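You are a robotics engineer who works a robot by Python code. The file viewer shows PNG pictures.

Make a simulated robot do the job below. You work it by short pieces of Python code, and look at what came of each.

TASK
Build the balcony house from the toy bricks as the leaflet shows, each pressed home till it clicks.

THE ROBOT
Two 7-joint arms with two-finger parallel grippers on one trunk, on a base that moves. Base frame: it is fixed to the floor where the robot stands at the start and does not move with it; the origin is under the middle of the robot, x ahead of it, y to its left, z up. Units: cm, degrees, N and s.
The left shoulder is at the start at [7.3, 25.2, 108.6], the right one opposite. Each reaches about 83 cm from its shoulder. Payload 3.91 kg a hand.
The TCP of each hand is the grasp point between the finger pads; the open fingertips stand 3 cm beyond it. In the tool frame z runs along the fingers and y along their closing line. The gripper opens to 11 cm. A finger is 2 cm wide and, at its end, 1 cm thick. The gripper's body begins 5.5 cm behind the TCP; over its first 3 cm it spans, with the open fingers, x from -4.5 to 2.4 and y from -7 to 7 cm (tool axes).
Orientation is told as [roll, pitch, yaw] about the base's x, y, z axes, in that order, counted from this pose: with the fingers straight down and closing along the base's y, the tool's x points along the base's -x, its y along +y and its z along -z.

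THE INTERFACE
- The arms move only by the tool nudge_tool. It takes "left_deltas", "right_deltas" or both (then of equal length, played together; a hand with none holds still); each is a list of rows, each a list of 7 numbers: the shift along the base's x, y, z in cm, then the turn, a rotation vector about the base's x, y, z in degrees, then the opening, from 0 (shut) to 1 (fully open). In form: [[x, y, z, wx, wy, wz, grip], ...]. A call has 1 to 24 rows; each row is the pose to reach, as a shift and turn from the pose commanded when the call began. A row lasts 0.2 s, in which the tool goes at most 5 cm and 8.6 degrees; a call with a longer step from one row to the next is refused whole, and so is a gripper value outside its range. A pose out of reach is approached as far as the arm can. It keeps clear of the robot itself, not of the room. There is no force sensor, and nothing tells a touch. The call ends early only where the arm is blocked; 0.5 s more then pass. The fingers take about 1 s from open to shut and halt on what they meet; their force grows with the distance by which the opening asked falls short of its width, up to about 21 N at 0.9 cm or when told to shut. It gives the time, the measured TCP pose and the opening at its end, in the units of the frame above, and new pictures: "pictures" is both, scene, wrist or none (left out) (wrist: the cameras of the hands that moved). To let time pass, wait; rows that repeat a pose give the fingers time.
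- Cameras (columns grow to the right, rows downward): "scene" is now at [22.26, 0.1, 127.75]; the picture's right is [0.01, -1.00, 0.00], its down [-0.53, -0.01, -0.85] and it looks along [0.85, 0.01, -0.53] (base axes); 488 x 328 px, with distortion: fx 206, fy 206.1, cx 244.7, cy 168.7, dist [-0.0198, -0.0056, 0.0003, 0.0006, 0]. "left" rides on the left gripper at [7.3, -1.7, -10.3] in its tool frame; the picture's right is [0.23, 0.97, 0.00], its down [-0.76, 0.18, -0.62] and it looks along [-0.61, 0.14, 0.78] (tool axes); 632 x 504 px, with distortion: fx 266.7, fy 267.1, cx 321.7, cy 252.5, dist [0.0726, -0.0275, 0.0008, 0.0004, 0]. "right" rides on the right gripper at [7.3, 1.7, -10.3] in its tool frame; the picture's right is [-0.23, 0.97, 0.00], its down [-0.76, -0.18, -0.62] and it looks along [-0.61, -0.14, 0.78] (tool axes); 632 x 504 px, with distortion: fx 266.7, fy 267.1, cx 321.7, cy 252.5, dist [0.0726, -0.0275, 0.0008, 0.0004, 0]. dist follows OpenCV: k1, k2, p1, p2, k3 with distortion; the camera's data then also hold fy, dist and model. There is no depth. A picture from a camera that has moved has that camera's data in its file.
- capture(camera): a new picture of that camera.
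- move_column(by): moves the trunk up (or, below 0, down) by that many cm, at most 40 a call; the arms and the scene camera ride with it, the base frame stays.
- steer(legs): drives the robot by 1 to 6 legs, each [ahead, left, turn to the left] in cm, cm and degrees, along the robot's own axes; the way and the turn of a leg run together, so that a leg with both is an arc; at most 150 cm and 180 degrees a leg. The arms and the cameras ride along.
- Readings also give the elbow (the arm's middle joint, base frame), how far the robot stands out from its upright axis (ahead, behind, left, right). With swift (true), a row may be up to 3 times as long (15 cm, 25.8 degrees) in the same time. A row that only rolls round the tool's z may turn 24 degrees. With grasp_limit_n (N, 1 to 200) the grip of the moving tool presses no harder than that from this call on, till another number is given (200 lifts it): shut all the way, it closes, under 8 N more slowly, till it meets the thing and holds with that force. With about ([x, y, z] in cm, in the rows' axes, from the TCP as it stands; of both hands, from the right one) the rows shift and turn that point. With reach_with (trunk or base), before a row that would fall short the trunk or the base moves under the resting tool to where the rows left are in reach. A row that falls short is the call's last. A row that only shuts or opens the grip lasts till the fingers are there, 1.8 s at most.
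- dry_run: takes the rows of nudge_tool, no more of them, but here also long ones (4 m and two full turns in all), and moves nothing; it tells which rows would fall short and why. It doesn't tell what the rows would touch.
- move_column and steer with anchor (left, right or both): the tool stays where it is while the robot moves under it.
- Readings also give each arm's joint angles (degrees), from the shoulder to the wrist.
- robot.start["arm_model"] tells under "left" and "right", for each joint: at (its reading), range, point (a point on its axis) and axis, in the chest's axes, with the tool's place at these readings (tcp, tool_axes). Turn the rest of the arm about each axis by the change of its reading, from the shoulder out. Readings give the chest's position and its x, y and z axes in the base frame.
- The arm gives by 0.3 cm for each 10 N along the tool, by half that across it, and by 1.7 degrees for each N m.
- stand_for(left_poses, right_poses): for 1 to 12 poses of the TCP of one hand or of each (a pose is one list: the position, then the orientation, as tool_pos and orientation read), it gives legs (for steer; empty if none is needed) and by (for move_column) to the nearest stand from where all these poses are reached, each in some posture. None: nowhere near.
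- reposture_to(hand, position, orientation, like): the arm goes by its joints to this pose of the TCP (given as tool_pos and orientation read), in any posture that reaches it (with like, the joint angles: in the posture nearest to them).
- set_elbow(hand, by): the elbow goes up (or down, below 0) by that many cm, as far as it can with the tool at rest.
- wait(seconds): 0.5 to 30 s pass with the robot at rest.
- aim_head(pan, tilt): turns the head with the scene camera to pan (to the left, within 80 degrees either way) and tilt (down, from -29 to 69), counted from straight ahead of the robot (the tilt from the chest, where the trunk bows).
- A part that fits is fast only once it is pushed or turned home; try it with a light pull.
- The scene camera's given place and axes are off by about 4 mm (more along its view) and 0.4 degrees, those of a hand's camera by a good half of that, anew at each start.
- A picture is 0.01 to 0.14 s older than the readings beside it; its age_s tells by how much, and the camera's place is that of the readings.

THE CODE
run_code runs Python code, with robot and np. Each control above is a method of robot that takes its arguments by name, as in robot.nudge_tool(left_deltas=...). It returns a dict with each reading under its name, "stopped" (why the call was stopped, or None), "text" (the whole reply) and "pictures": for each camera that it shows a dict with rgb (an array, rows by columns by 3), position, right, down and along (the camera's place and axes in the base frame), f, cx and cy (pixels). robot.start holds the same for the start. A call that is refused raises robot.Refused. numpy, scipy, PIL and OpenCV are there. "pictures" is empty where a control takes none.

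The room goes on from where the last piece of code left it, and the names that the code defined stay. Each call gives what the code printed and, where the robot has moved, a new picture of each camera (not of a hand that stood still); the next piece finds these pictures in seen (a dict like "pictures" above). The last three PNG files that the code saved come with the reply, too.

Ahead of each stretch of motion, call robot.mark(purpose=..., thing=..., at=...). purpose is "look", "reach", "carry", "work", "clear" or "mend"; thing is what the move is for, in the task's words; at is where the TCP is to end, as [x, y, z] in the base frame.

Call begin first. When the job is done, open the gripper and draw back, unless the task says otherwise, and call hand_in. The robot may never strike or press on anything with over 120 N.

Request:
begin()

```text
The code runs in /workdir/runs/start0.
time: 0.0
left_tool_pos: [34.75, 50.66, 109.91]
left_orientation: [0.0, -0.1, 0.0]
left_finger_gap: 11.02
left_joint angles: [48.6, 129.1, -13.2, 107.9, 127.7, -86.5, 5.9]
left_elbow: [3.95, 51.18, 129.07]
right_tool_pos: [38.93, -18.65, 113.65]
right_orientation: [0.0, -0.2, -0.1]
right_finger_gap: 11.0
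right_joint angles: [139.1, 41.3, -66.7, 113.2, -60.9, 115.2, -98.4]
right_elbow: [32.44, -45.06, 118.24]
trunk travel left (down, up): [-35.0, 16.4]
robot x, y, heading: [0.19, 0.23, 0.0]
stands out: [43.7, 30.6, 58.9, 52.4]
chest position: [5.67, 0.0, 109.65]
chest axes: [[0.8595, 0.0, -0.5112], [0.0, 1.0, 0.0], [0.5112, 0.0, 0.8595]]
head pan, tilt: [0.6, 31.7]
at 0 s; pictures: scene, right, left
```

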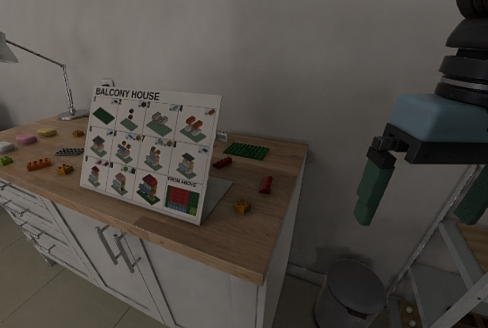

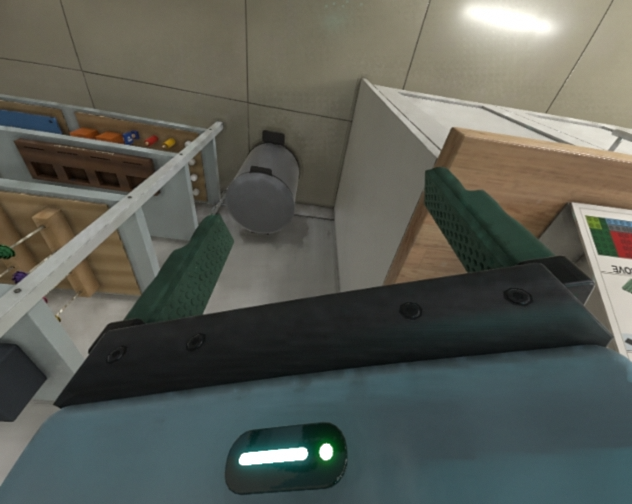

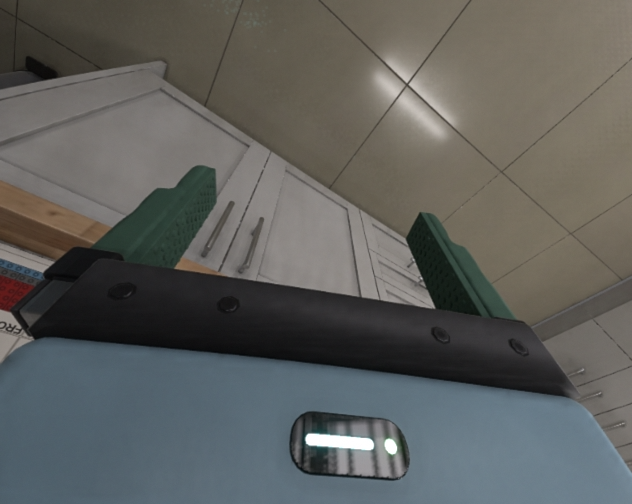

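```python
import cv2, json
from PIL import Image
print(robot.start.keys())
for k,v in robot.start.items():
    if k not in ('pictures',): print(k, v)
p=robot.start['pictures']['scene']
print({k:v for k,v in p.items() if k!='rgb'})
def save(img,name,scale=1,box=None,gain=1.0):
    a=img
    if box: a=a[box[1]:box[3],box[0]:box[2]]
    a=np.clip(a.astype(float)*gain,0,255).astype(np.uint8)
    a=cv2.resize(a,None,fx=scale,fy=scale,interpolation=cv2.INTER_CUBIC)
    Image.fromarray(a).save(name)
save(p['rgb'],'a.png',3,None,1.6)
save(p['rgb'],'b.png',7,(70,75,290,235),1.6)
```

```text
dict_keys(['stopped', 'text', 'time', 'left_tool_pos', 'left_orientation', 'left_finger_gap', 'left_joint angles', 'left_elbow', 'right_tool_pos', 'right_orientation', 'right_finger_gap', 'right_joint angles', 'right_elbow', 'trunk travel left (down, up)', 'robot x, y, heading', 'stands out', 'chest position', 'chest axes', 'head pan, tilt', 'pictures', 'arm_model'])
stopped None
text time: 0.0
left_tool_pos: [34.75, 50.66, 109.91]
left_orientation: [0.0, -0.1, 0.0]
left_finger_gap: 11.02
left_joint angles: [48.6, 129.1, -13.2, 107.9, 127.7, -86.5, 5.9]
left_elbow: [3.95, 51.18, 129.07]
right_tool_pos: [38.93, -18.65, 113.65]
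right_orientation: [0.0, -0.2, -0.1]
right_finger_gap: 11.0
right_joint angles: [139.1, 41.3, -66.7, 113.2, -60.9, 115.2, -98.4]
right_elbow: [32.44, -45.06, 118.24]
trunk travel left (down, up): [-35.0, 16.4]
robot x, y, heading: [0.19, 0.23, 0.0]
stands out: [43.7, 30.6, 58.9, 52.4]
chest position: [5.67, 0.0, 109.65]
chest axes: [[0.8595, 0.0, -0.5112], [0.0, 1.0, 0.0], [0.5112, 0.0, 0.8595]]
head pan, tilt: [0.6, 31.7]
time 0.0
left_tool_pos [34.75, 50.66, 109.91]
left_orientation [0.0, -0.1, 0.0]
left_finger_gap 11.02
left_joint angles [48.6, 129.1, -13.2, 107.9, 127.7, -86.5, 5.9]
left_elbow [3.95, 51.18, 129.07]
right_tool_pos [38.93, -18.65, 113.65]
right_orientation [0.0, -0.2, -0.1]
right_finger_gap 11.0
right_joint angles [139.1, 41.3, -66.7, 113.2, -60.9, 115.2, -98.4]
right_elbow [32.44, -45.06, 118.24]
trunk travel left (down, up) [-35.0, 16.4]
robot x, y, heading [0.19, 0.23, 0.0]
stands out [43.7, 30.6, 58.9, 52.4]
chest position [5.67, 0.0, 109.65]
chest axes [[0.8595, 0.0, -0.5112], [0.0, 1.0, 0.0], [0.5112, 0.0, 0.8595]]
head pan, tilt [0.6, 31.7]
arm_model {'left': {'at': [48.63, 129.1, -13.18, 107.88, 127.72, -86.52, 5.88], 'range': [[-66.0, 170.0], [-23.0, 147.0], [-147.0, 147.0], [2.0, 144.0], [-164.0, 164.0], [-115.0, 115.0], [-172.0, 172.0]], 'point': [[2.0, 18.2, 0.0], [2.0, 25.2, 0.0], [-2.73, 32.95, 4.16], [-11.42, 51.46, 15.71], [-3.37, 52.81, 21.95], [15.1, 50.69, 31.48], [17.91, 50.69, 26.76]], 'axis': [[0.0, -1.0, 0.0], [0.6609, 0.0, 0.7505], [0.4733, -0.776, -0.4168], [0.4164, 0.6141, -0.6704], [-0.8841, 0.1014, -0.4562], [-0.087, -0.9948, -0.0526], [-0.5119, -0.0007, 0.859]], 'slides': [False, False, False, False, False, False, False], 'tcp': [24.83, 50.7, 15.16], 'tool_axes': [[-0.859, -0.0008, -0.5119], [-0.001, 1.0, 0.0002], [0.5119,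 0.0007, -0.859]]}, 'right': {'at': [139.08, 41.3, -66.67, 113.25, -60.88, 115.16, -98.37], 'range': [[-66.0, 170.0], [-23.0, 147.0], [-147.0, 147.0], [2.0, 144.0], [-164.0, 164.0], [-115.0, 115.0], [-172.0, 172.0]], 'point': [[2.0, -18.2, 0.0], [2.0, -25.2, 0.0], [6.91, -31.79, 5.67], [18.67, -45.1, 21.04], [19.11, -37.31, 27.73], [16.93, -18.63, 36.82], [19.75, -18.61, 32.1]], 'axis': [[0.0, -1.0, 0.0], [0.7556, 0.0, -0.655], [0.492, -0.6601, 0.5677], [-0.8651, -0.2975, 0.4039], [-0.1044, 0.8943, 0.4351], [-0.8496, 0.1471, -0.5064], [0.5123, 0.0022, -0.8588]], 'slides': [False, False, False, False, False, False, False], 'tcp': [26.66, -18.58, 20.51], 'tool_axes': [[-0.8588, 0.0015, -0.5123], [0.0002, 1.0, 0.0027], [0.5123, 0.0022, -0.8588]]}}
{'position': array([2.2260e+01, 1.0000e-01, 1.2775e+02]), 'right': array([ 0.0112, -0.9999,  0.    ]), 'down': array([-0.5256, -0.0059, -0.8507]), 'along': array([ 0.8507,  0.0095, -0.5256]), 'f': 206.0, 'cx': 244.7, 'cy': 168.7, 'fy': 206.1, 'dist': array([-0.0198, -0.0056,  0.0003,  0.0006,  0.    ]), 'model': 'radial', 'age_s': 0.109}
at 0 s; pictures: a.png, b.png
```

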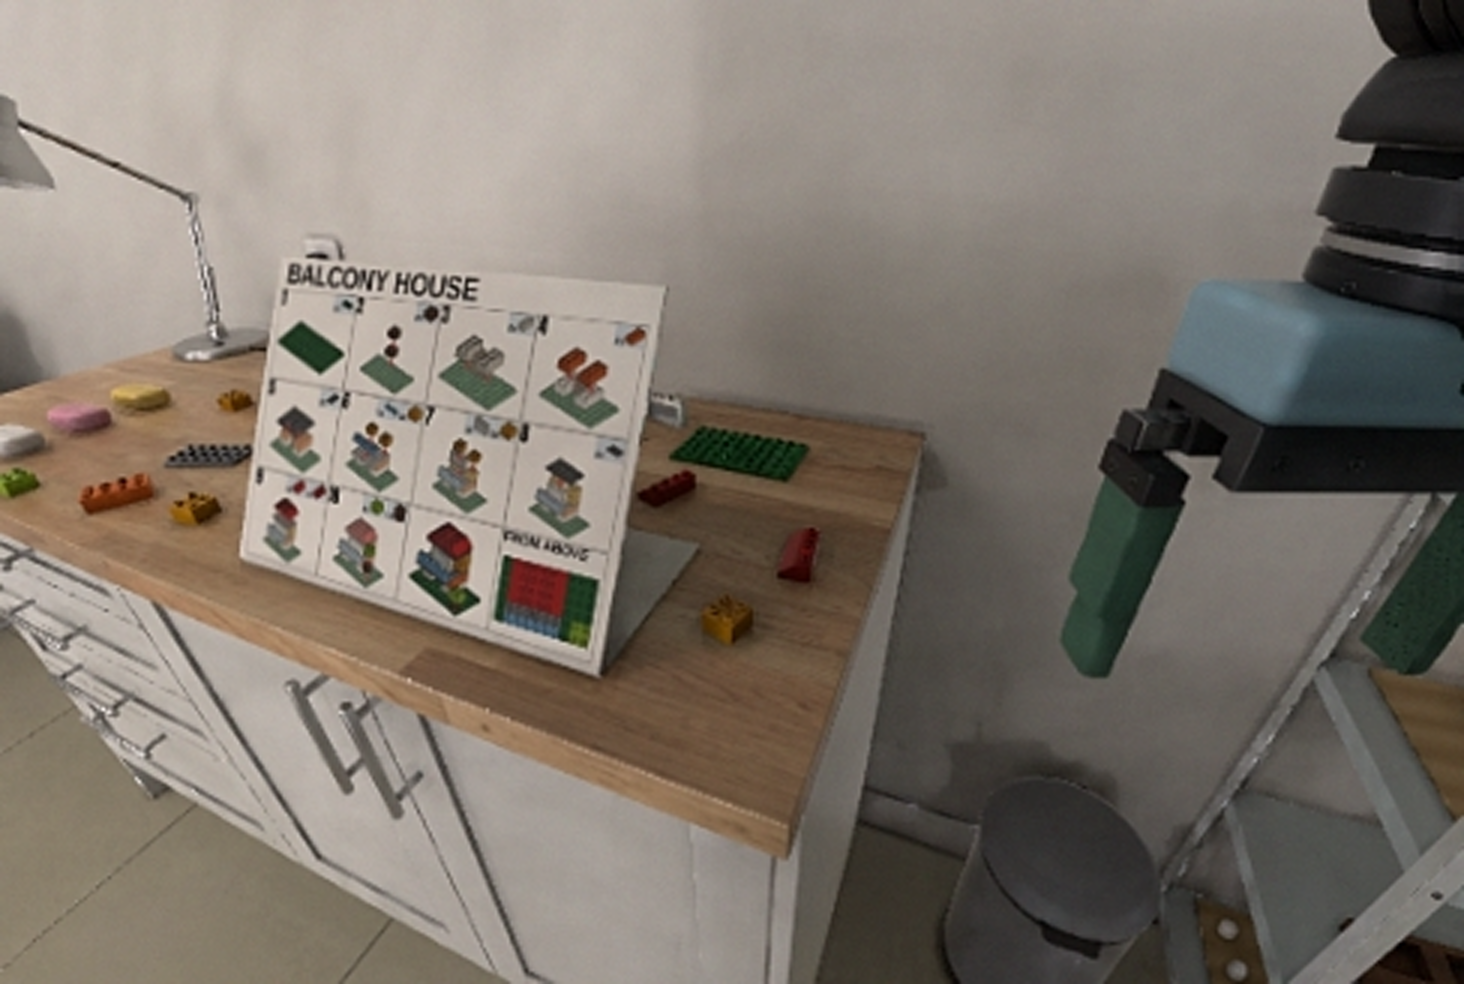

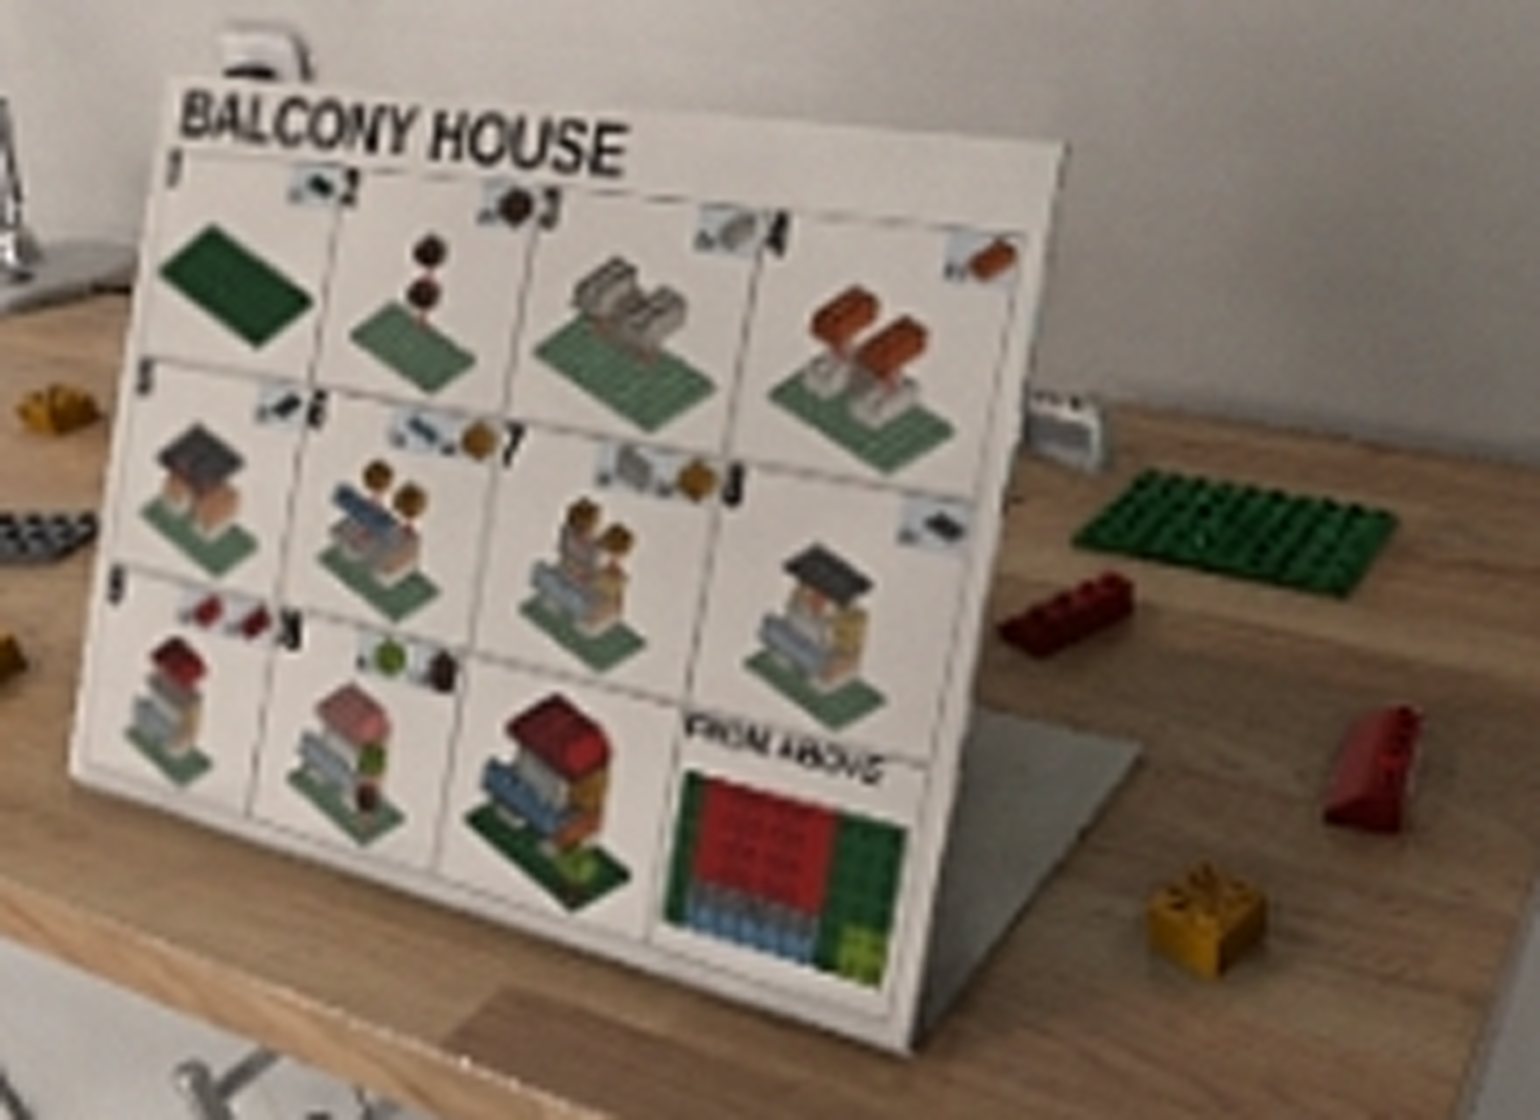

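```python
S0=robot.start['pictures']['scene']
robot.mark(purpose="look",thing="toy bricks on the counter",at=robot.start['left_tool_pos'])
r=robot.aim_head(pan=38,tilt=32)
print(r['text'])
S1=r['pictures']['scene']
print({k:v for k,v in S1.items() if k!='rgb'})
save(S1['rgb'],'a.png',3,None,1.6)
```

```text
time: 1.4
left_tool_pos: [34.75, 50.66, 109.91]
left_orientation: [0.0, 0.0, 0.0]
left_finger_gap: 11.02
left_joint angles: [48.6, 129.1, -13.2, 107.9, 127.7, -86.5, 5.9]
left_elbow: [3.95, 51.18, 129.07]
right_tool_pos: [38.93, -18.66, 113.65]
right_orientation: [0.0, -0.2, -0.1]
right_finger_gap: 11.0
right_joint angles: [139.1, 41.3, -66.7, 113.2, -60.9, 115.2, -98.4]
right_elbow: [32.44, -45.06, 118.24]
trunk travel left (down, up): [-35.0, 16.4]
robot x, y, heading: [0.19, 0.23, 0.0]
stands out: [43.7, 30.6, 58.9, 52.4]
chest position: [5.67, 0.0, 109.65]
chest axes: [[0.8595, 0.0, -0.5112], [0.0, 1.0, 0.0], [0.5112, 0.0, 0.8595]]
head pan, tilt: [37.9, 31.9]
{'position': array([ 20.34,   5.56, 127.72]), 'right': array([ 0.6139, -0.7894,  0.    ]), 'down': array([-0.4173, -0.3245, -0.8489]), 'along': array([ 0.6701,  0.5211, -0.5286]), 'f': 206.0, 'cx': 244.7, 'cy': 168.7, 'fy': 206.1, 'dist': array([-0.0198, -0.0056,  0.0003,  0.0006,  0.    ]), 'model': 'radial', 'age_s': 0.11}
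at 1 s; pictures: scene, a.png
```

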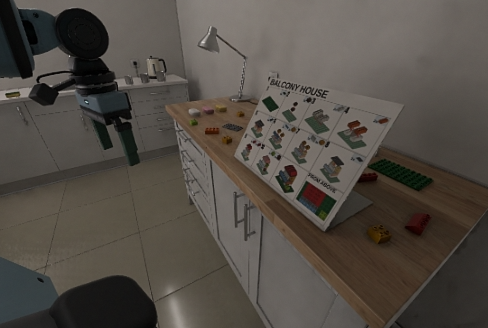

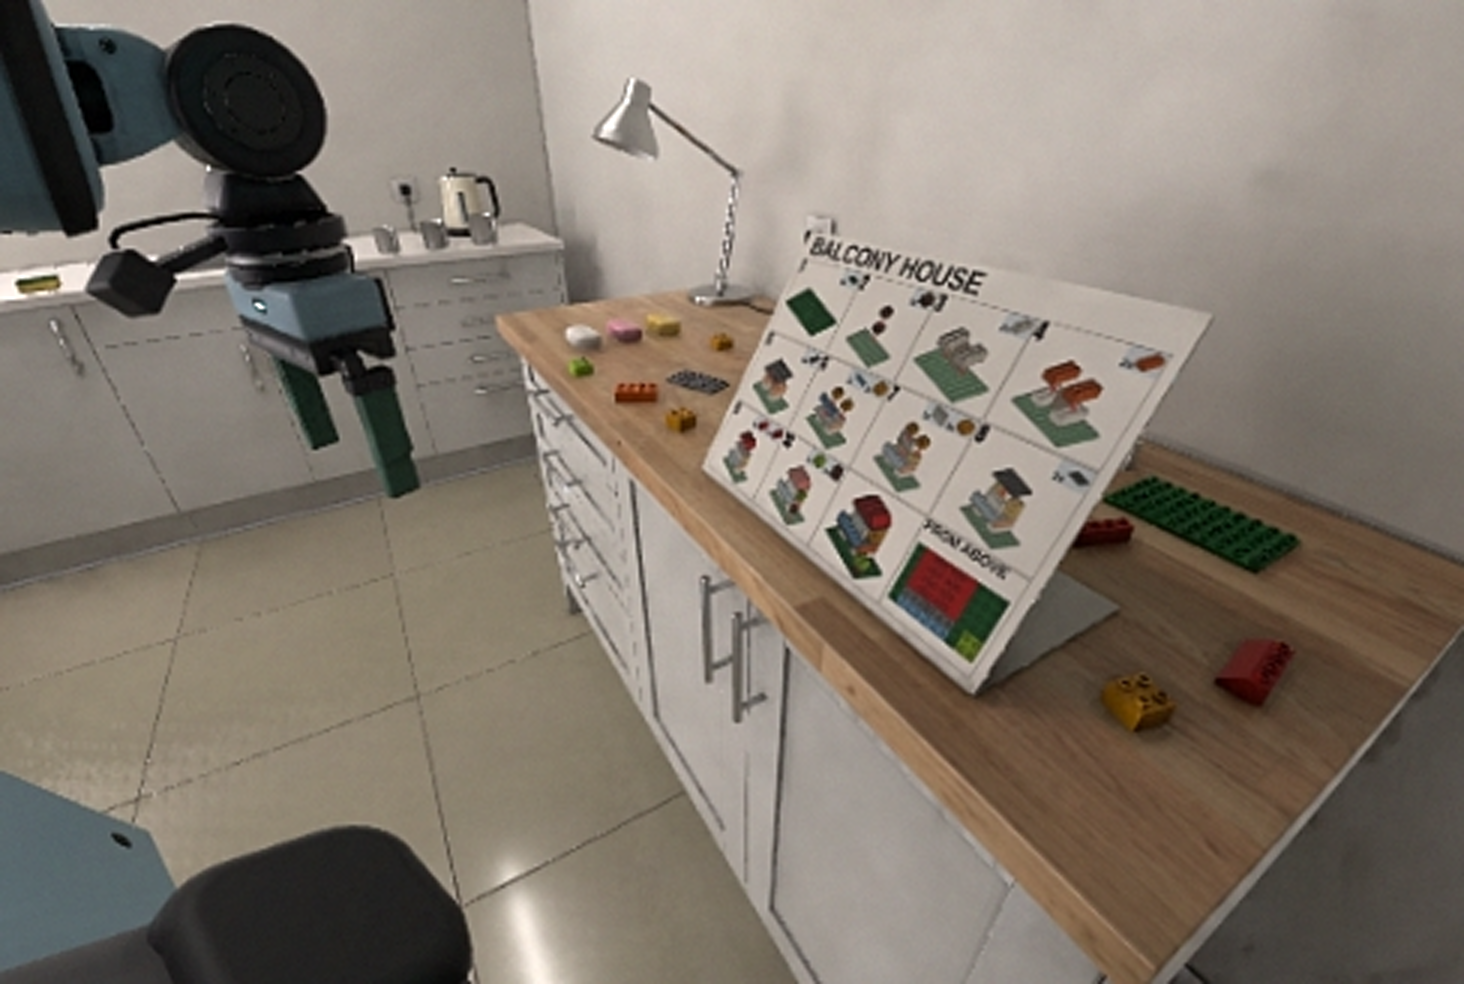

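```python
def Kof(p): return np.array([[p['f'],0,p['cx']],[0,p.get('fy',p['f']),p['cy']],[0,0,1.]])
def Rof(p):
    R=np.array([p['right'],p['down'],p['along']],float)
    U,_,Vt=np.linalg.svd(R); return U@Vt
def ray(p,uv):
    uv=np.array(uv,float).reshape(-1,1,2)
    n=cv2.undistortPointsIter(uv,Kof(p),np.array(p['dist'],float),None,None,(3,50,1e-9)).reshape(-1,2)
    d=np.c_[n,np.ones(len(n))]@Rof(p)
    return d/np.linalg.norm(d,axis=1)[:,None]
def onz(p,uv,z):
    d=ray(p,uv); o=np.array(p['position'],float)
    t=(z-o[2])/d[:,2]
    return o+d*t[:,None]
def proj(p,X):
    X=np.array(X,float).reshape(-1,3)
    Y=(X-np.array(p['position']))@Rof(p).T
    uv,_=cv2.projectPoints(Y,np.zeros(3),np.zeros(3),Kof(p),np.array(p['dist'],float))
    return uv.reshape(-1,2)
def tri(obs):
    A=np.zeros((3,3));b=np.zeros(3)
    for p,uv in obs:
        d=ray(p,uv)[0];M=np.eye(3)-np.outer(d,d);A+=M;b+=M@np.array(p['position'])
    X=np.linalg.solve(A,b)
    return X,[np.round(proj(p,X)[0]-uv,1) for p,uv in obs]
R0=robot.start['pictures']['right'];L0=robot.start['pictures']['left']
print(R0['position'],L0['position'])
print('corner',tri([(S0,(790/3,826/3)),(R0,(453,128))]))
print('leaflet corner',tri([(S0,(601/3,674/3)),(R0,(571,203)),(S1,(975/3,693/3))]))
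save(R0['rgb'],'a.png',3,(330,60,632,360),1.2)
save(L0['rgb'],'b.png',3,(0,100,330,400),1.5)
```

```text
[ 31.53 -16.77 123.99] [ 27.22  48.97 120.2 ]
corner (array([43.92905988, -3.43021356, 90.25313633]), [array([1.7, 3.8]), array([3.2, 5. ])])
leaflet corner (array([55.7464002 , 10.69897511, 92.00268821]), [array([ 0. , -0.6]), array([ 0.1, -0.1]), array([-0.2,  0.6])])
at 1 s; pictures: a.png, b.png
```

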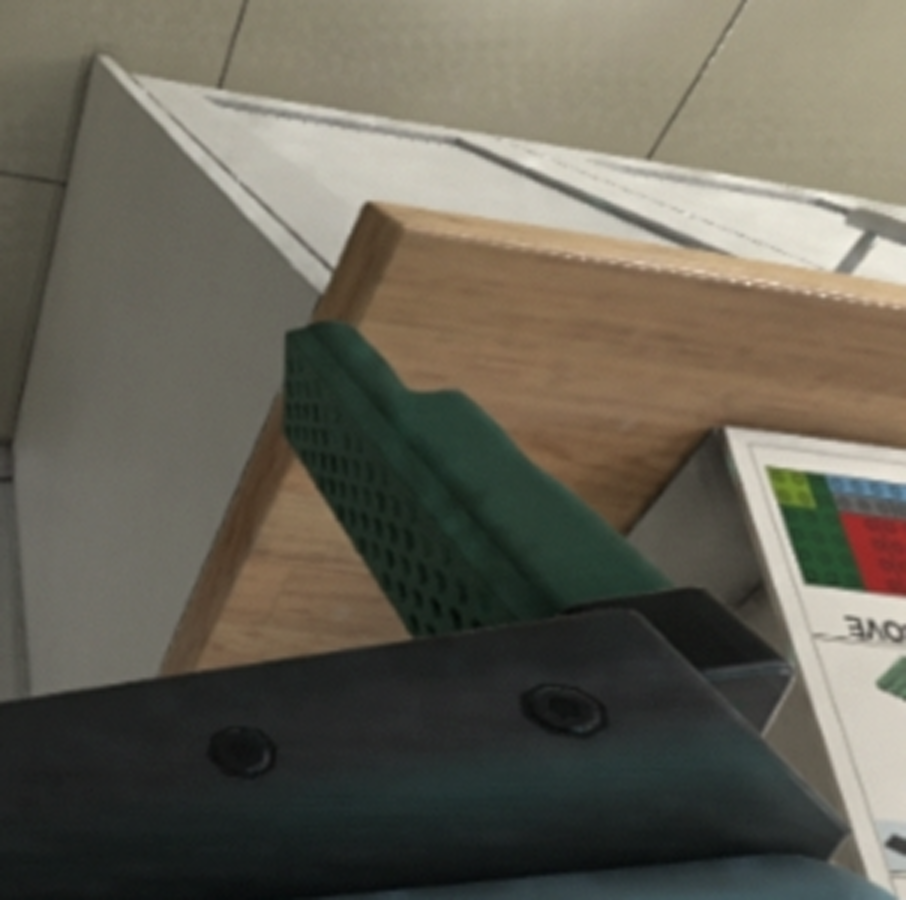

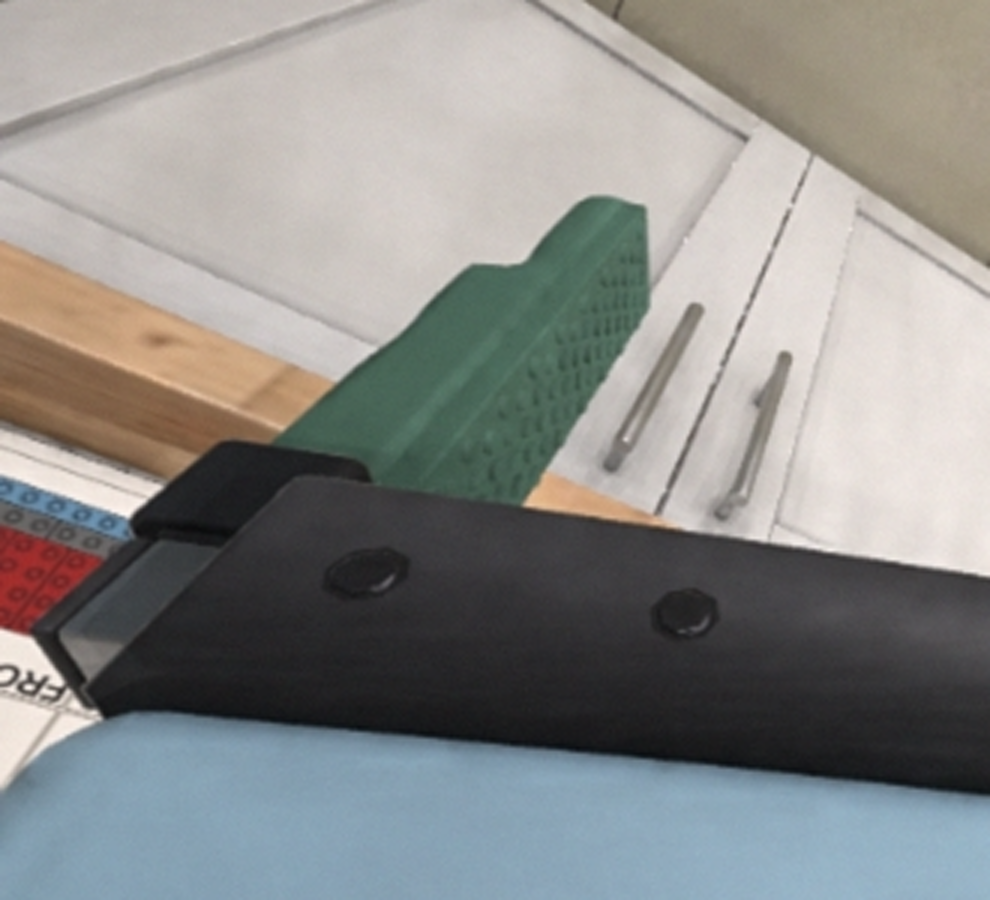

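```python
print('corner',tri([(S0,(790/3,826/3)),(R0,(330+402/3,60+220/3))]))
for z in (91.5,):
    print('front edge S0',onz(S0,np.array([(790,826),(405,678),(0,507)])/3,z).round(1))
    print('front edge S1',onz(S1,np.array([(1150,983),(798,605),(497,316)])/3,z).round(1))
    print('back right',onz(S0,np.array([(925,435),(690,398)])/3,z).round(1))
    print('leaflet base',onz(S0,np.array([(601,674),(241,558),(699,543)])/3,z).round(1),onz(S1,np.array([(975,693),(703,470),(1119,609)])/3,z).round(1))
    for n,uv in dict(plateBL=(671,458),plateBR=(793,479),plateTR=(809,447),plateTL=(699,430),red1=(668,492),red2=(800,560),yel=(727,625),win=(667,420),yel2=(195,512),orange=(116,498),gray=(208,458),yel3=(234,403),lime=(15,487),lamp=(220,350)).items():
        print(n,onz(S0,np.array(uv)/3,z+(0 if 'plate' in n else 1)).round(1))
print('leaflet top R',tri([(S0,(667/3,286/3)),(S1,(1214/3,316/3))]))
print('leaflet top L',tri([(S0,(281/3,258/3)),(S1,(808/3,228/3))]))
```

```text
corner (array([43.76911862, -3.07607456, 91.58972856]), [array([0.2, 0.5]), array([0.4, 0.7])])
front edge S0 [[43.9 -3.1 91.5]
 [55.3 26.  91.5]
 [79.8 86.5 91.5]]
front edge S1 [[ 43.4  -2.9  91.5]
 [ 56.7  26.7  91.5]
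 [ 96.9 131.7  91.5]]
back right [[ 99.8 -25.3  91.5]
 [112.9   8.   91.5]]
leaflet base [[56.  10.8 91.5]
 [70.6 49.8 91.5]
 [73.7  4.2 91.5]] [[56.4 10.8 91.5]
 [70.5 49.4 91.5]
 [73.5  4.  91.5]]
plateBL [[92.5  8.9 91.5]]
plateBR [[87.2 -6.2 91.5]]
plateTR [[95.9 -9.  91.5]]
plateTL [[101.1   5.9  91.5]]
red1 [[82.2  8.2 92.5]]
red2 [[69.6 -5.6 92.5]]
yel [[60.6  1.1 92.5]]
win [[102.2  10.4  92.5]]
yel2 [[77.5 59.6 92.5]]
orange [[80.3 71.4 92.5]]
gray [[90.2 67.7 92.5]]
yel3 [[108.4  77.3  92.5]]
lime [[82.8 87.  92.5]]
lamp [[134.7  99.2  92.5]]
leaflet top R (array([ 69.11902359,   5.54976413, 117.73221073]), [array([-0., -0.]), array([-0.,  0.])])
leaflet top L (array([ 86.07728977,  45.94515347, 117.26460819]), [array([-0.3, -0.8]), array([-0. ,  0.7])])
at 1 s; pictures: none, as the robot has not moved
```

```python
from scipy.spatial.transform import Rotation as Rot
np.set_printoptions(suppress=True,precision=2,linewidth=160)
CY=-21.6; C0=np.array([43.7,-3.0,0]); ZT=91.5
RC=Rot.from_euler('z',CY,degrees=True).as_matrix()
def c2b(p): return np.array(p,float)@RC.T+C0
def b2c(p): return (np.array(p,float)-C0)@RC
for u,v,hand in [(45,21,'right'),(55,21,'right'),(55,45,'right'),(25,8,'right'),(45,45,'left')]:
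    P=list(c2b([u,v,ZT+3.5]))+[0,0,CY]
    try:
        r=robot.stand_for(**{hand+'_poses':[P]})
        print(u,v,hand,{k:x for k,x in r.items() if k in('legs','by','text')})
    except Exception as e: print(e)
```

```text
45 21 right {'text': 'legs: [[30.0, 22.5, 0.0], [0.0, 0.0, 15.0]]\nby: 0.0', 'legs': [[30.0, 22.5, 0.0], [0.0, 0.0, 15.0]], 'by': 0.0}
55 21 right {'text': 'legs: [[37.5, 37.5, 0.0], [0.0, 0.0, 30.0]]\nby: 0.0', 'legs': [[37.5, 37.5, 0.0], [0.0, 0.0, 30.0]], 'by': 0.0}
55 45 right {'text': 'legs: [[45.0, 52.5, 0.0], [0.0, 0.0, 30.0]]\nby: 0.0', 'legs': [[45.0, 52.5, 0.0], [0.0, 0.0, 30.0]], 'by': 0.0}
25 8 right {'text': 'legs: [[15.0, 7.5, 0.0]]\nby: 0.0', 'legs': [[15.0, 7.5, 0.0]], 'by': 0.0}
45 45 left {'text': 'legs: [[30.0, 22.5, 0.0], [0.0, 0.0, -60.0]]\nby: 0.0', 'legs': [[30.0, 22.5, 0.0], [0.0, 0.0, -60.0]], 'by': 0.0}
at 1 s; pictures: scene
```

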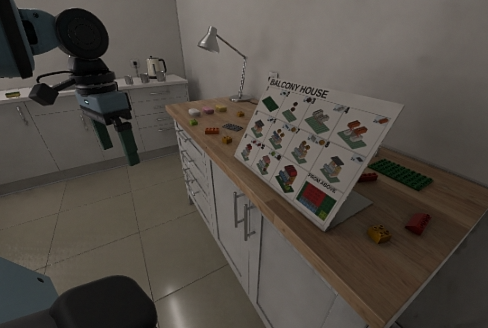

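```python
robot.mark(purpose="look",thing="room between the base and the counter",at=robot.start['left_tool_pos'])
r=robot.aim_head(pan=0,tilt=69)
S2=r['pictures']['scene']
print({k:v for k,v in S2.items() if k!='rgb'})
save(S2['rgb'],'a.png',3,None,1.8)
d=robot.dry_run(right_deltas=[[30,0,-19,0,0,0,1],[35,0,-19,0,0,0,1],[40,0,-19,0,0,0,1],[50,0,-19,0,0,0,1]])
print(d['text'])
```

```text
{'position': array([ 18.82,  -0.01, 122.82]), 'right': array([-0., -1.,  0.]), 'down': array([-0.93,  0.  , -0.36]), 'along': array([ 0.36, -0.  , -0.93]), 'f': 206.0, 'cx': 244.7, 'cy': 168.7, 'fy': 206.1, 'dist': array([-0.02, -0.01,  0.  ,  0.  ,  0.  ]), 'model': 'radial', 'age_s': 0.088}
right hand would fall short: row 2, 3, 4 (row 2: the arm is stretched; short by 3.0 cm and 0.0 degrees; no clear posture reaches the last pose from here; it does with the base 30.0 cm ahead and 0.0 to the left; with reach_with the robot looks for a place from which the rows are in reach)
at 3 s; pictures: scene, a.png
```

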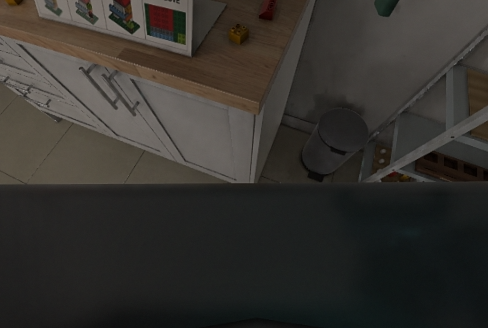

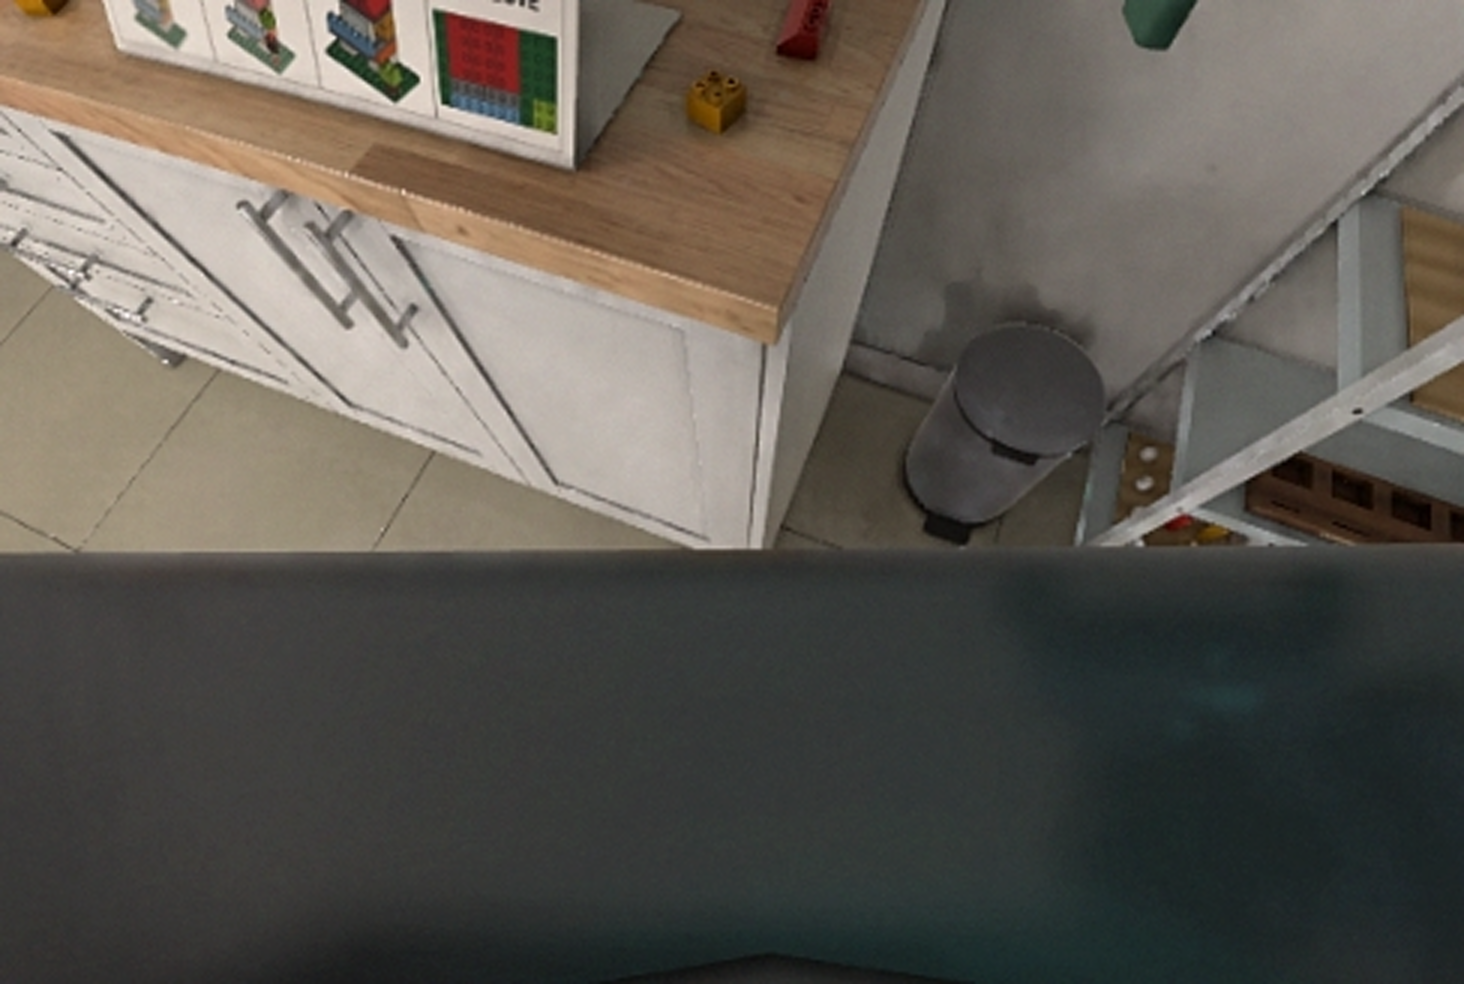

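```python
for dx in (33,35,38,42):
  for dz in (-19,):
    d=robot.dry_run(right_deltas=[[dx,-6,dz,0,0,0,1]])
    print(dx,dz,d['text'])
print('bin pedal',b2c(onz(S2,np.array([(948,527)])/3,2)))
print('bin lid',b2c(tri([(S2,(1030/3,388/3)),(S0,(1068/3,858/3)),(R0,(262,203))])[0]))
print('cab foot', b2c(onz(R0,[(364,79)],10)),b2c(onz(R0,[(364,79)],0)))
print('ladder foot', b2c(onz(R0,[(221,126)],0)),b2c(onz(R0,[(221,126)],3)))
save(R0['rgb'],'a.png',3,(0,60,400,360),1.2)
```

```text
33 -19 right hand would fall short: row 1 (row 1: joint 7 at its end (1 is at the shoulder); short by 0.7 cm and 0.0 degrees; no clear posture reaches the last pose from here; it does with the base 10.0 cm ahead and 0.0 to the left; it does with the tool turned by [21.0, -21.0, 0.0] degrees about the base axes; with reach_with the robot looks for a place from which the rows are in reach)
35 -19 right hand would fall short: row 1 (row 1: joint 7 at its end (1 is at the shoulder); short by 3.1 cm and 0.0 degrees; no clear posture reaches the last pose from here; it does with the base 10.0 cm ahead and 0.0 to the left; it does with the tool turned by [0.0, -30.0, 0.0] degrees about the base axes; with reach_with the robot looks for a place from which the rows are in reach)
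38 -19 right hand would fall short: row 1 (row 1: joint 7 at its end (1 is at the shoulder); short by 6.6 cm and 0.0 degrees; no clear posture reaches the last pose from here; it does with the base 20.0 cm ahead and 0.0 to the left; with reach_with the robot looks for a place from which the rows are in reach)
42 -19 right hand would fall short: row 1 (row 1: joint 7 at its end (1 is at the shoulder); short by 11.1 cm and 0.0 degrees; no clear posture reaches the last pose from here; it does with the base 20.0 cm ahead and 0.0 to the left; with reach_with the robot looks for a place from which the rows are in reach)
bin pedal [[ 31.3  -32.13   2.  ]]
bin lid [ 42.55 -31.34  37.64]
cab foot [[ 3.81 -0.45 10.  ]] [[4.69 1.02 0.  ]]
ladder foot [[ 29.95 -54.94   0.  ]] [[ 29.07 -54.02   3.  ]]
at 3 s; pictures: scene, a.png
```

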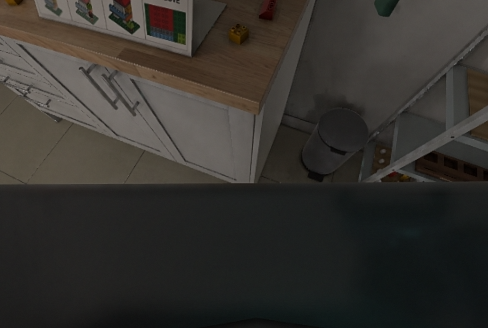

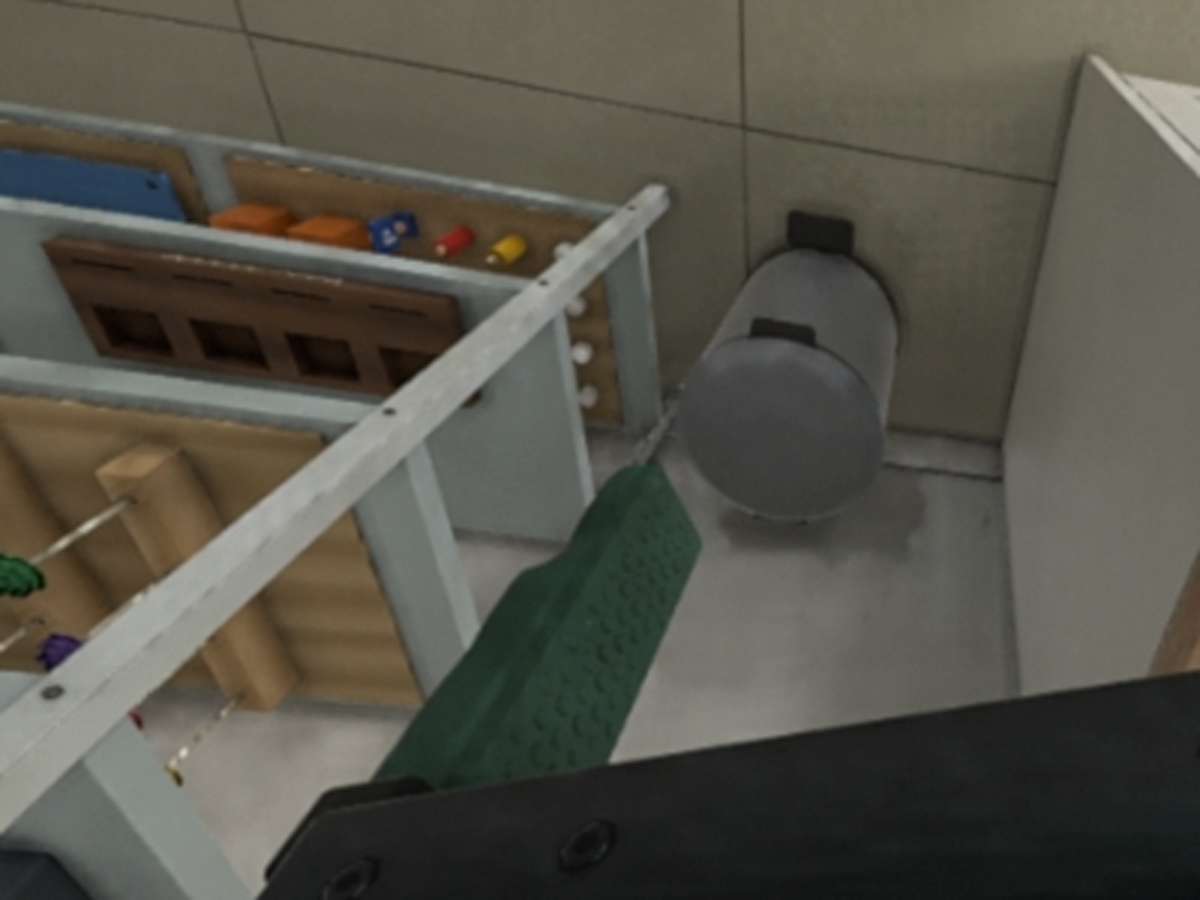

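```python
for nm,p in (('L',L0),('R',R0)):
    uv=[(x,0) for x in range(0,632,79)]+[(631,0)]
    print(nm,'z=25'); print(onz(p,uv,25)[:,:2].T)
```

```text
L z=25
[[ 39.17  35.4   30.89  26.17  21.5   16.98  12.57   7.99   2.55]
 [-32.81 -12.11   7.42  26.82  46.34  65.91  85.43 104.95 124.74]]
R z=25
[[  4.98  11.01  15.81  20.36  24.99  29.8   34.69  39.4   43.45]
 [-98.63 -77.57 -57.28 -37.01 -16.66   3.67  23.88  44.17  65.11]]
at 3 s; pictures: none, as the robot has not moved
```

```python
ST={}
def upd(r):
    global ST
    for k,v in r.items():
        if k not in('pictures','text'): ST[k]=v
    if r.get('stopped'): print('STOPPED:',r['stopped'])
    return r
upd(r)
def leg_to(u,v,hd):
    x,y,h=ST['robot x, y, heading']
    T=c2b([u,v,0]); H=CY+hd
    dth=np.radians(H-h)
    d=Rot.from_euler('z',-h,degrees=True).apply([T[0]-x,T[1]-y,0])[:2]
    if abs(dth)>1e-4:
        V=np.array([[np.sin(dth),-(1-np.cos(dth))],[1-np.cos(dth),np.sin(dth)]])/dth
        d=np.linalg.solve(V,d)
    return [float(d[0]),float(d[1]),float(np.degrees(dth))]
def where():
    x,y,h=ST['robot x, y, heading']
    print('t',ST['time'],'base uv',b2c([x,y,0])[:2],'hd',round(h-CY,1),'out',ST['stands out'],'trunk',ST['trunk travel left (down, up)'])
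    for s in('left','right'):
        o=ST[s+'_orientation']
        print(' ',s,'tcp',b2c(ST[s+'_tool_pos']),'ori',o,'gap',ST[s+'_finger_gap'],'elbow',b2c(ST[s+'_elbow']),'q',ST[s+'_joint angles'])
lg=leg_to(-38,48,0);print(lg)
robot.mark(purpose="look",thing="the leaflet",at=list(c2b([1,29.4,113.6])))
upd(robot.aim_head(pan=0,tilt=36))
r=upd(robot.steer(legs=[lg]))
where()
S3=r['pictures']['scene']
save(S3['rgb'],'a.png',3,None,1.6)
```

```text
[15.1012145728347, 59.60277817017528, -21.6]
t 10.0 base uv [-37.37  47.28] hd -0.6 out [43.7, 30.6, 58.9, 52.5] trunk [-35.0, 16.4]
  left tcp [ -2.39  97.55 109.98] ori [0.1, -0.1, -22.1] gap 11.02 elbow [-33.11  98.79 129.  ] q [48.6, 129.1, -13.2, 107.9, 127.7, -86.5, 5.9]
  right tcp [  1.25  28.4  113.54] ori [0.1, -0.2, -22.2] gap 11.0 elbow [ -5.68   1.88 118.24] q [139.1, 41.3, -66.7, 113.2, -60.9, 115.2, -98.4]
at 10 s; pictures: scene, right, left, a.png
```

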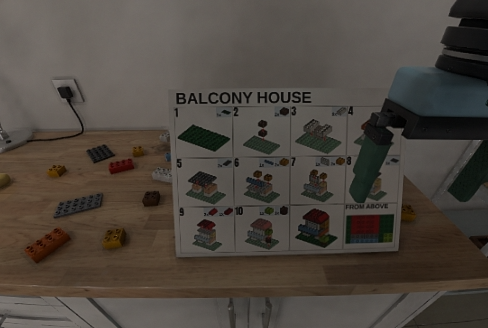

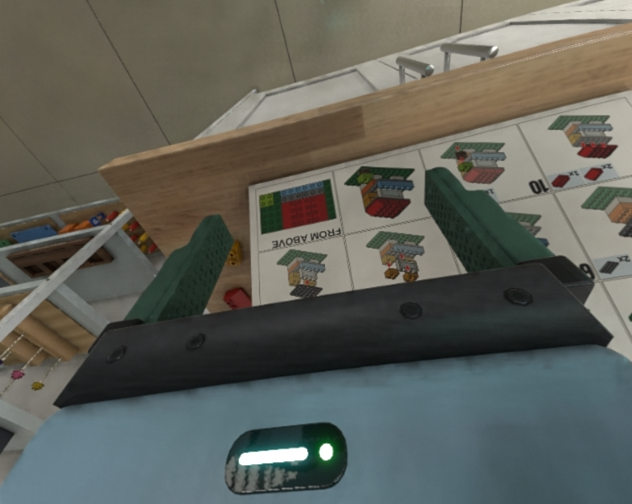

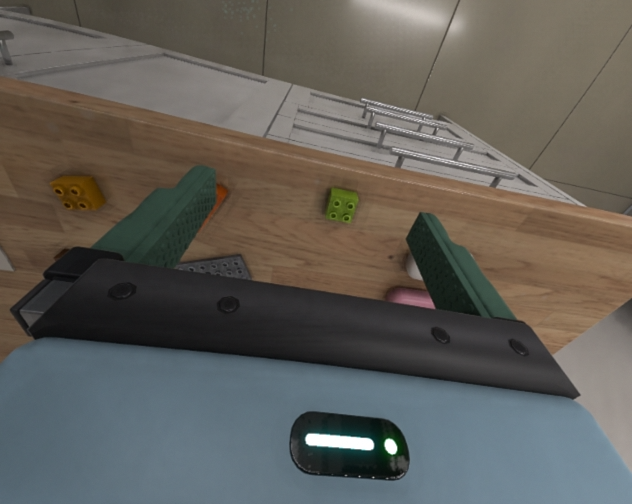

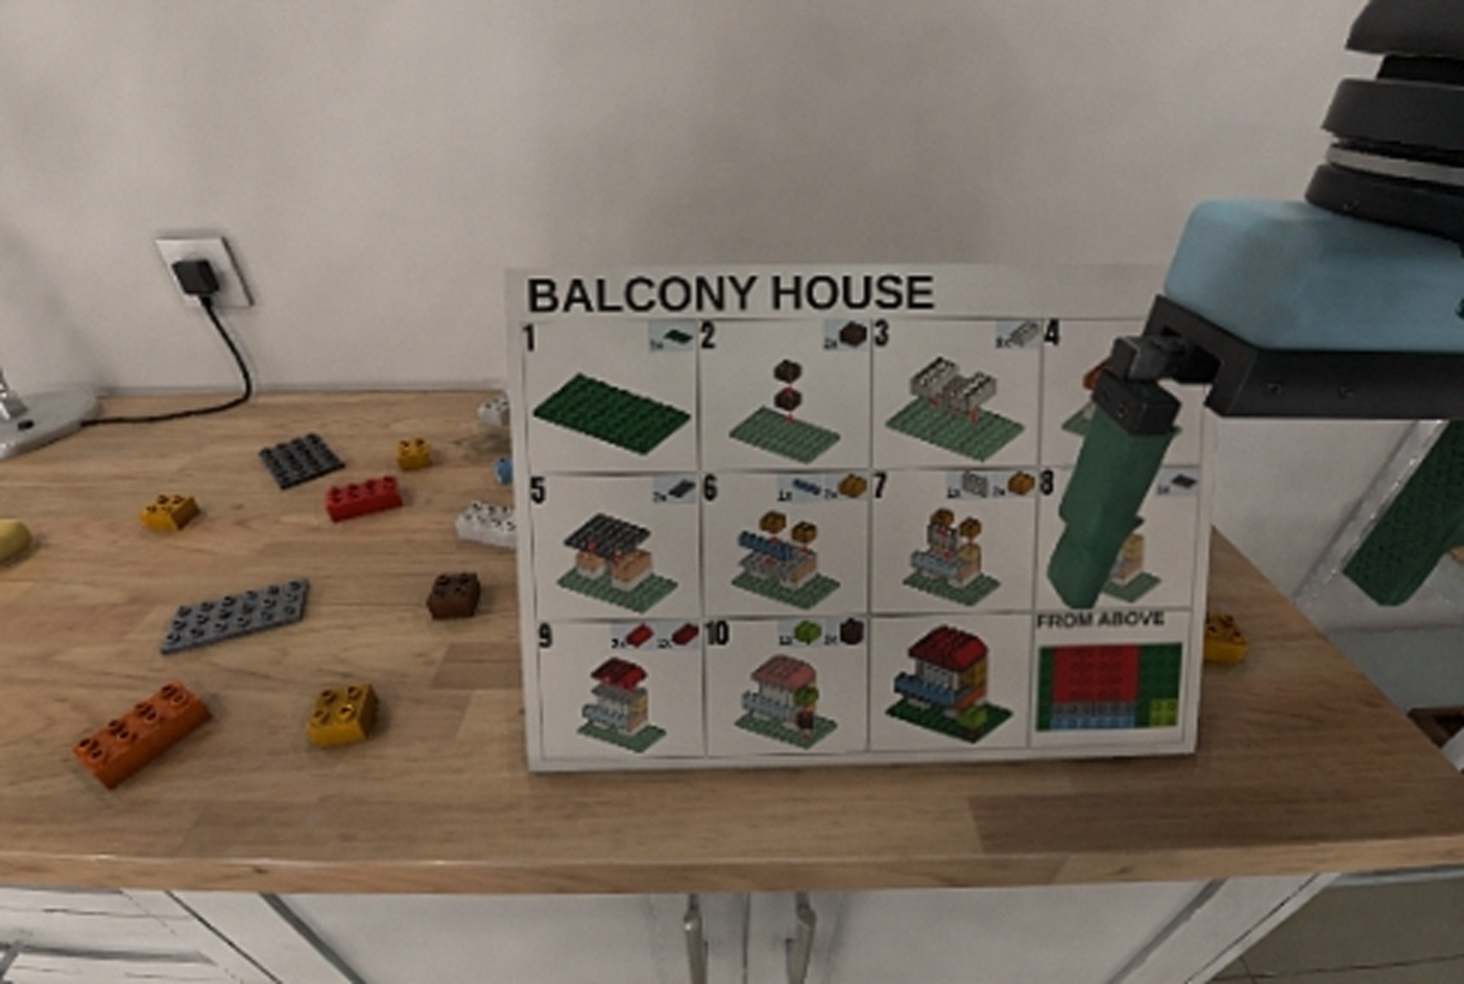

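```python
R1=seen['right'];L1=seen['left']
cBR=tri([(S0,(601/3,674/3)),(R0,(571,203)),(S1,(975/3,693/3)),(S3,(1195/3,753/3)),(R1,(249.5,186))]);print(cBR,b2c(cBR[0]))
cBL=tri([(S0,(241/3,558/3)),(S1,(703/3,470/3)),(S3,(529/3,771/3))]);print(cBL,b2c(cBL[0]))
cTL=tri([(S0,(281/3,258/3)),(S1,(808/3,228/3)),(S3,(505/3,268/3))]);print(cTL,b2c(cTL[0]))
cTR=tri([(S0,(667/3,286/3)),(S1,(1214/3,316/3))]);print(cTR,b2c(cTR[0]))
cc=tri([(S0,(790/3,826/3)),(R0,(330+402/3,60+220/3)),(R1,(102,167))]);print(cc,b2c(cc[0]))
print('edge',b2c(onz(S3,np.array([(0,853),(700,862),(1460,835)])/3,91.5)))
LO=cBL[0];LX=cBR[0]-cBL[0];LW=np.linalg.norm(LX);LX/=LW
LY=cTL[0]-cBL[0];LY-=LX*(LY@LX);LH=np.linalg.norm(LY);LY/=LH;LN=np.cross(LX,LY)
print(LW,LH,LX@RC,LY@RC,LN@RC)
def rect(p,x0,x1,y0,y1,s=35,gain=1.3):
    xs=np.arange(x0,x1,1/s);ys=np.arange(y1,y0,-1/s)
    X,Y=np.meshgrid(xs,ys)
    P=LO+X[...,None]*LX+Y[...,None]*LY
    uv=projf(p,P)
    a=cv2.remap(p['rgb'],uv[...,0].astype(np.float32),uv[...,1].astype(np.float32),cv2.INTER_LANCZOS4)
    return np.clip(a*gain,0,255).astype(np.uint8)
def projf(p,P):
    Y=(np.asarray(P,float)-np.array(p['position']))@Rof(p).T
    z=np.maximum(Y[...,2],1e-3);x=Y[...,0]/z;y=Y[...,1]/z
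    k1,k2,p1,p2,k3=p['dist'];r2=x*x+y*y;r2c=np.minimum(r2,3.2)
    f=1+k1*r2c+k2*r2c**2+k3*r2c**3
    xd=x*f+2*p1*x*y+p2*(r2+2*x*x);yd=y*f+p1*(r2+2*y*y)+2*p2*x*y
    return np.stack([xd*p['f']+p['cx'],yd*p.get('fy',p['f'])+p['cy']],-1)
Image.fromarray(rect(R1,-1,43,-1,30)).save('a.png')
Image.fromarray(rect(S3,-1,43,-1,30,gain=1.7)).save('b.png')
```

```text
(array([56.01, 10.87, 91.66]), [array([-0.3, -0.5]), array([-1. ,  0.2]), array([-0.8,  0.5]), array([ 0.2, -0.3]), array([-0.3,  0.6])]) [ 6.34 17.43 91.66]
(array([71.27, 50.27, 91.01]), [array([ 0.9, -0.1]), array([-0.4, -0.3]), array([0. , 0.5])]) [ 6.02 59.68 91.01]
(array([ 84.47,  44.85, 117.59]), [array([-0.6, -1.1]), array([0.3, 0.6]), array([0. , 0.8])]) [ 20.29  59.5  117.59]
(array([ 69.12,   5.55, 117.73]), [array([-0., -0.]), array([-0.,  0.])]) [ 20.49  17.31 117.73]
(array([44.15, -2.85, 90.67]), [array([-1.4,  1.3]), array([-1.2,  1.3]), array([-0.9,  1.5])]) [ 0.36  0.31 90.67]
edge [[ 0.27 89.04 91.5 ]
 [ 0.36 48.77 91.5 ]
 [ 0.42  4.52 91.5 ]]
42.25783544459288 30.15841958280285 [ 0.01 -1.    0.02] [0.47 0.02 0.88] [-0.88  0.    0.47]
at 10 s; pictures: a.png, b.png
```

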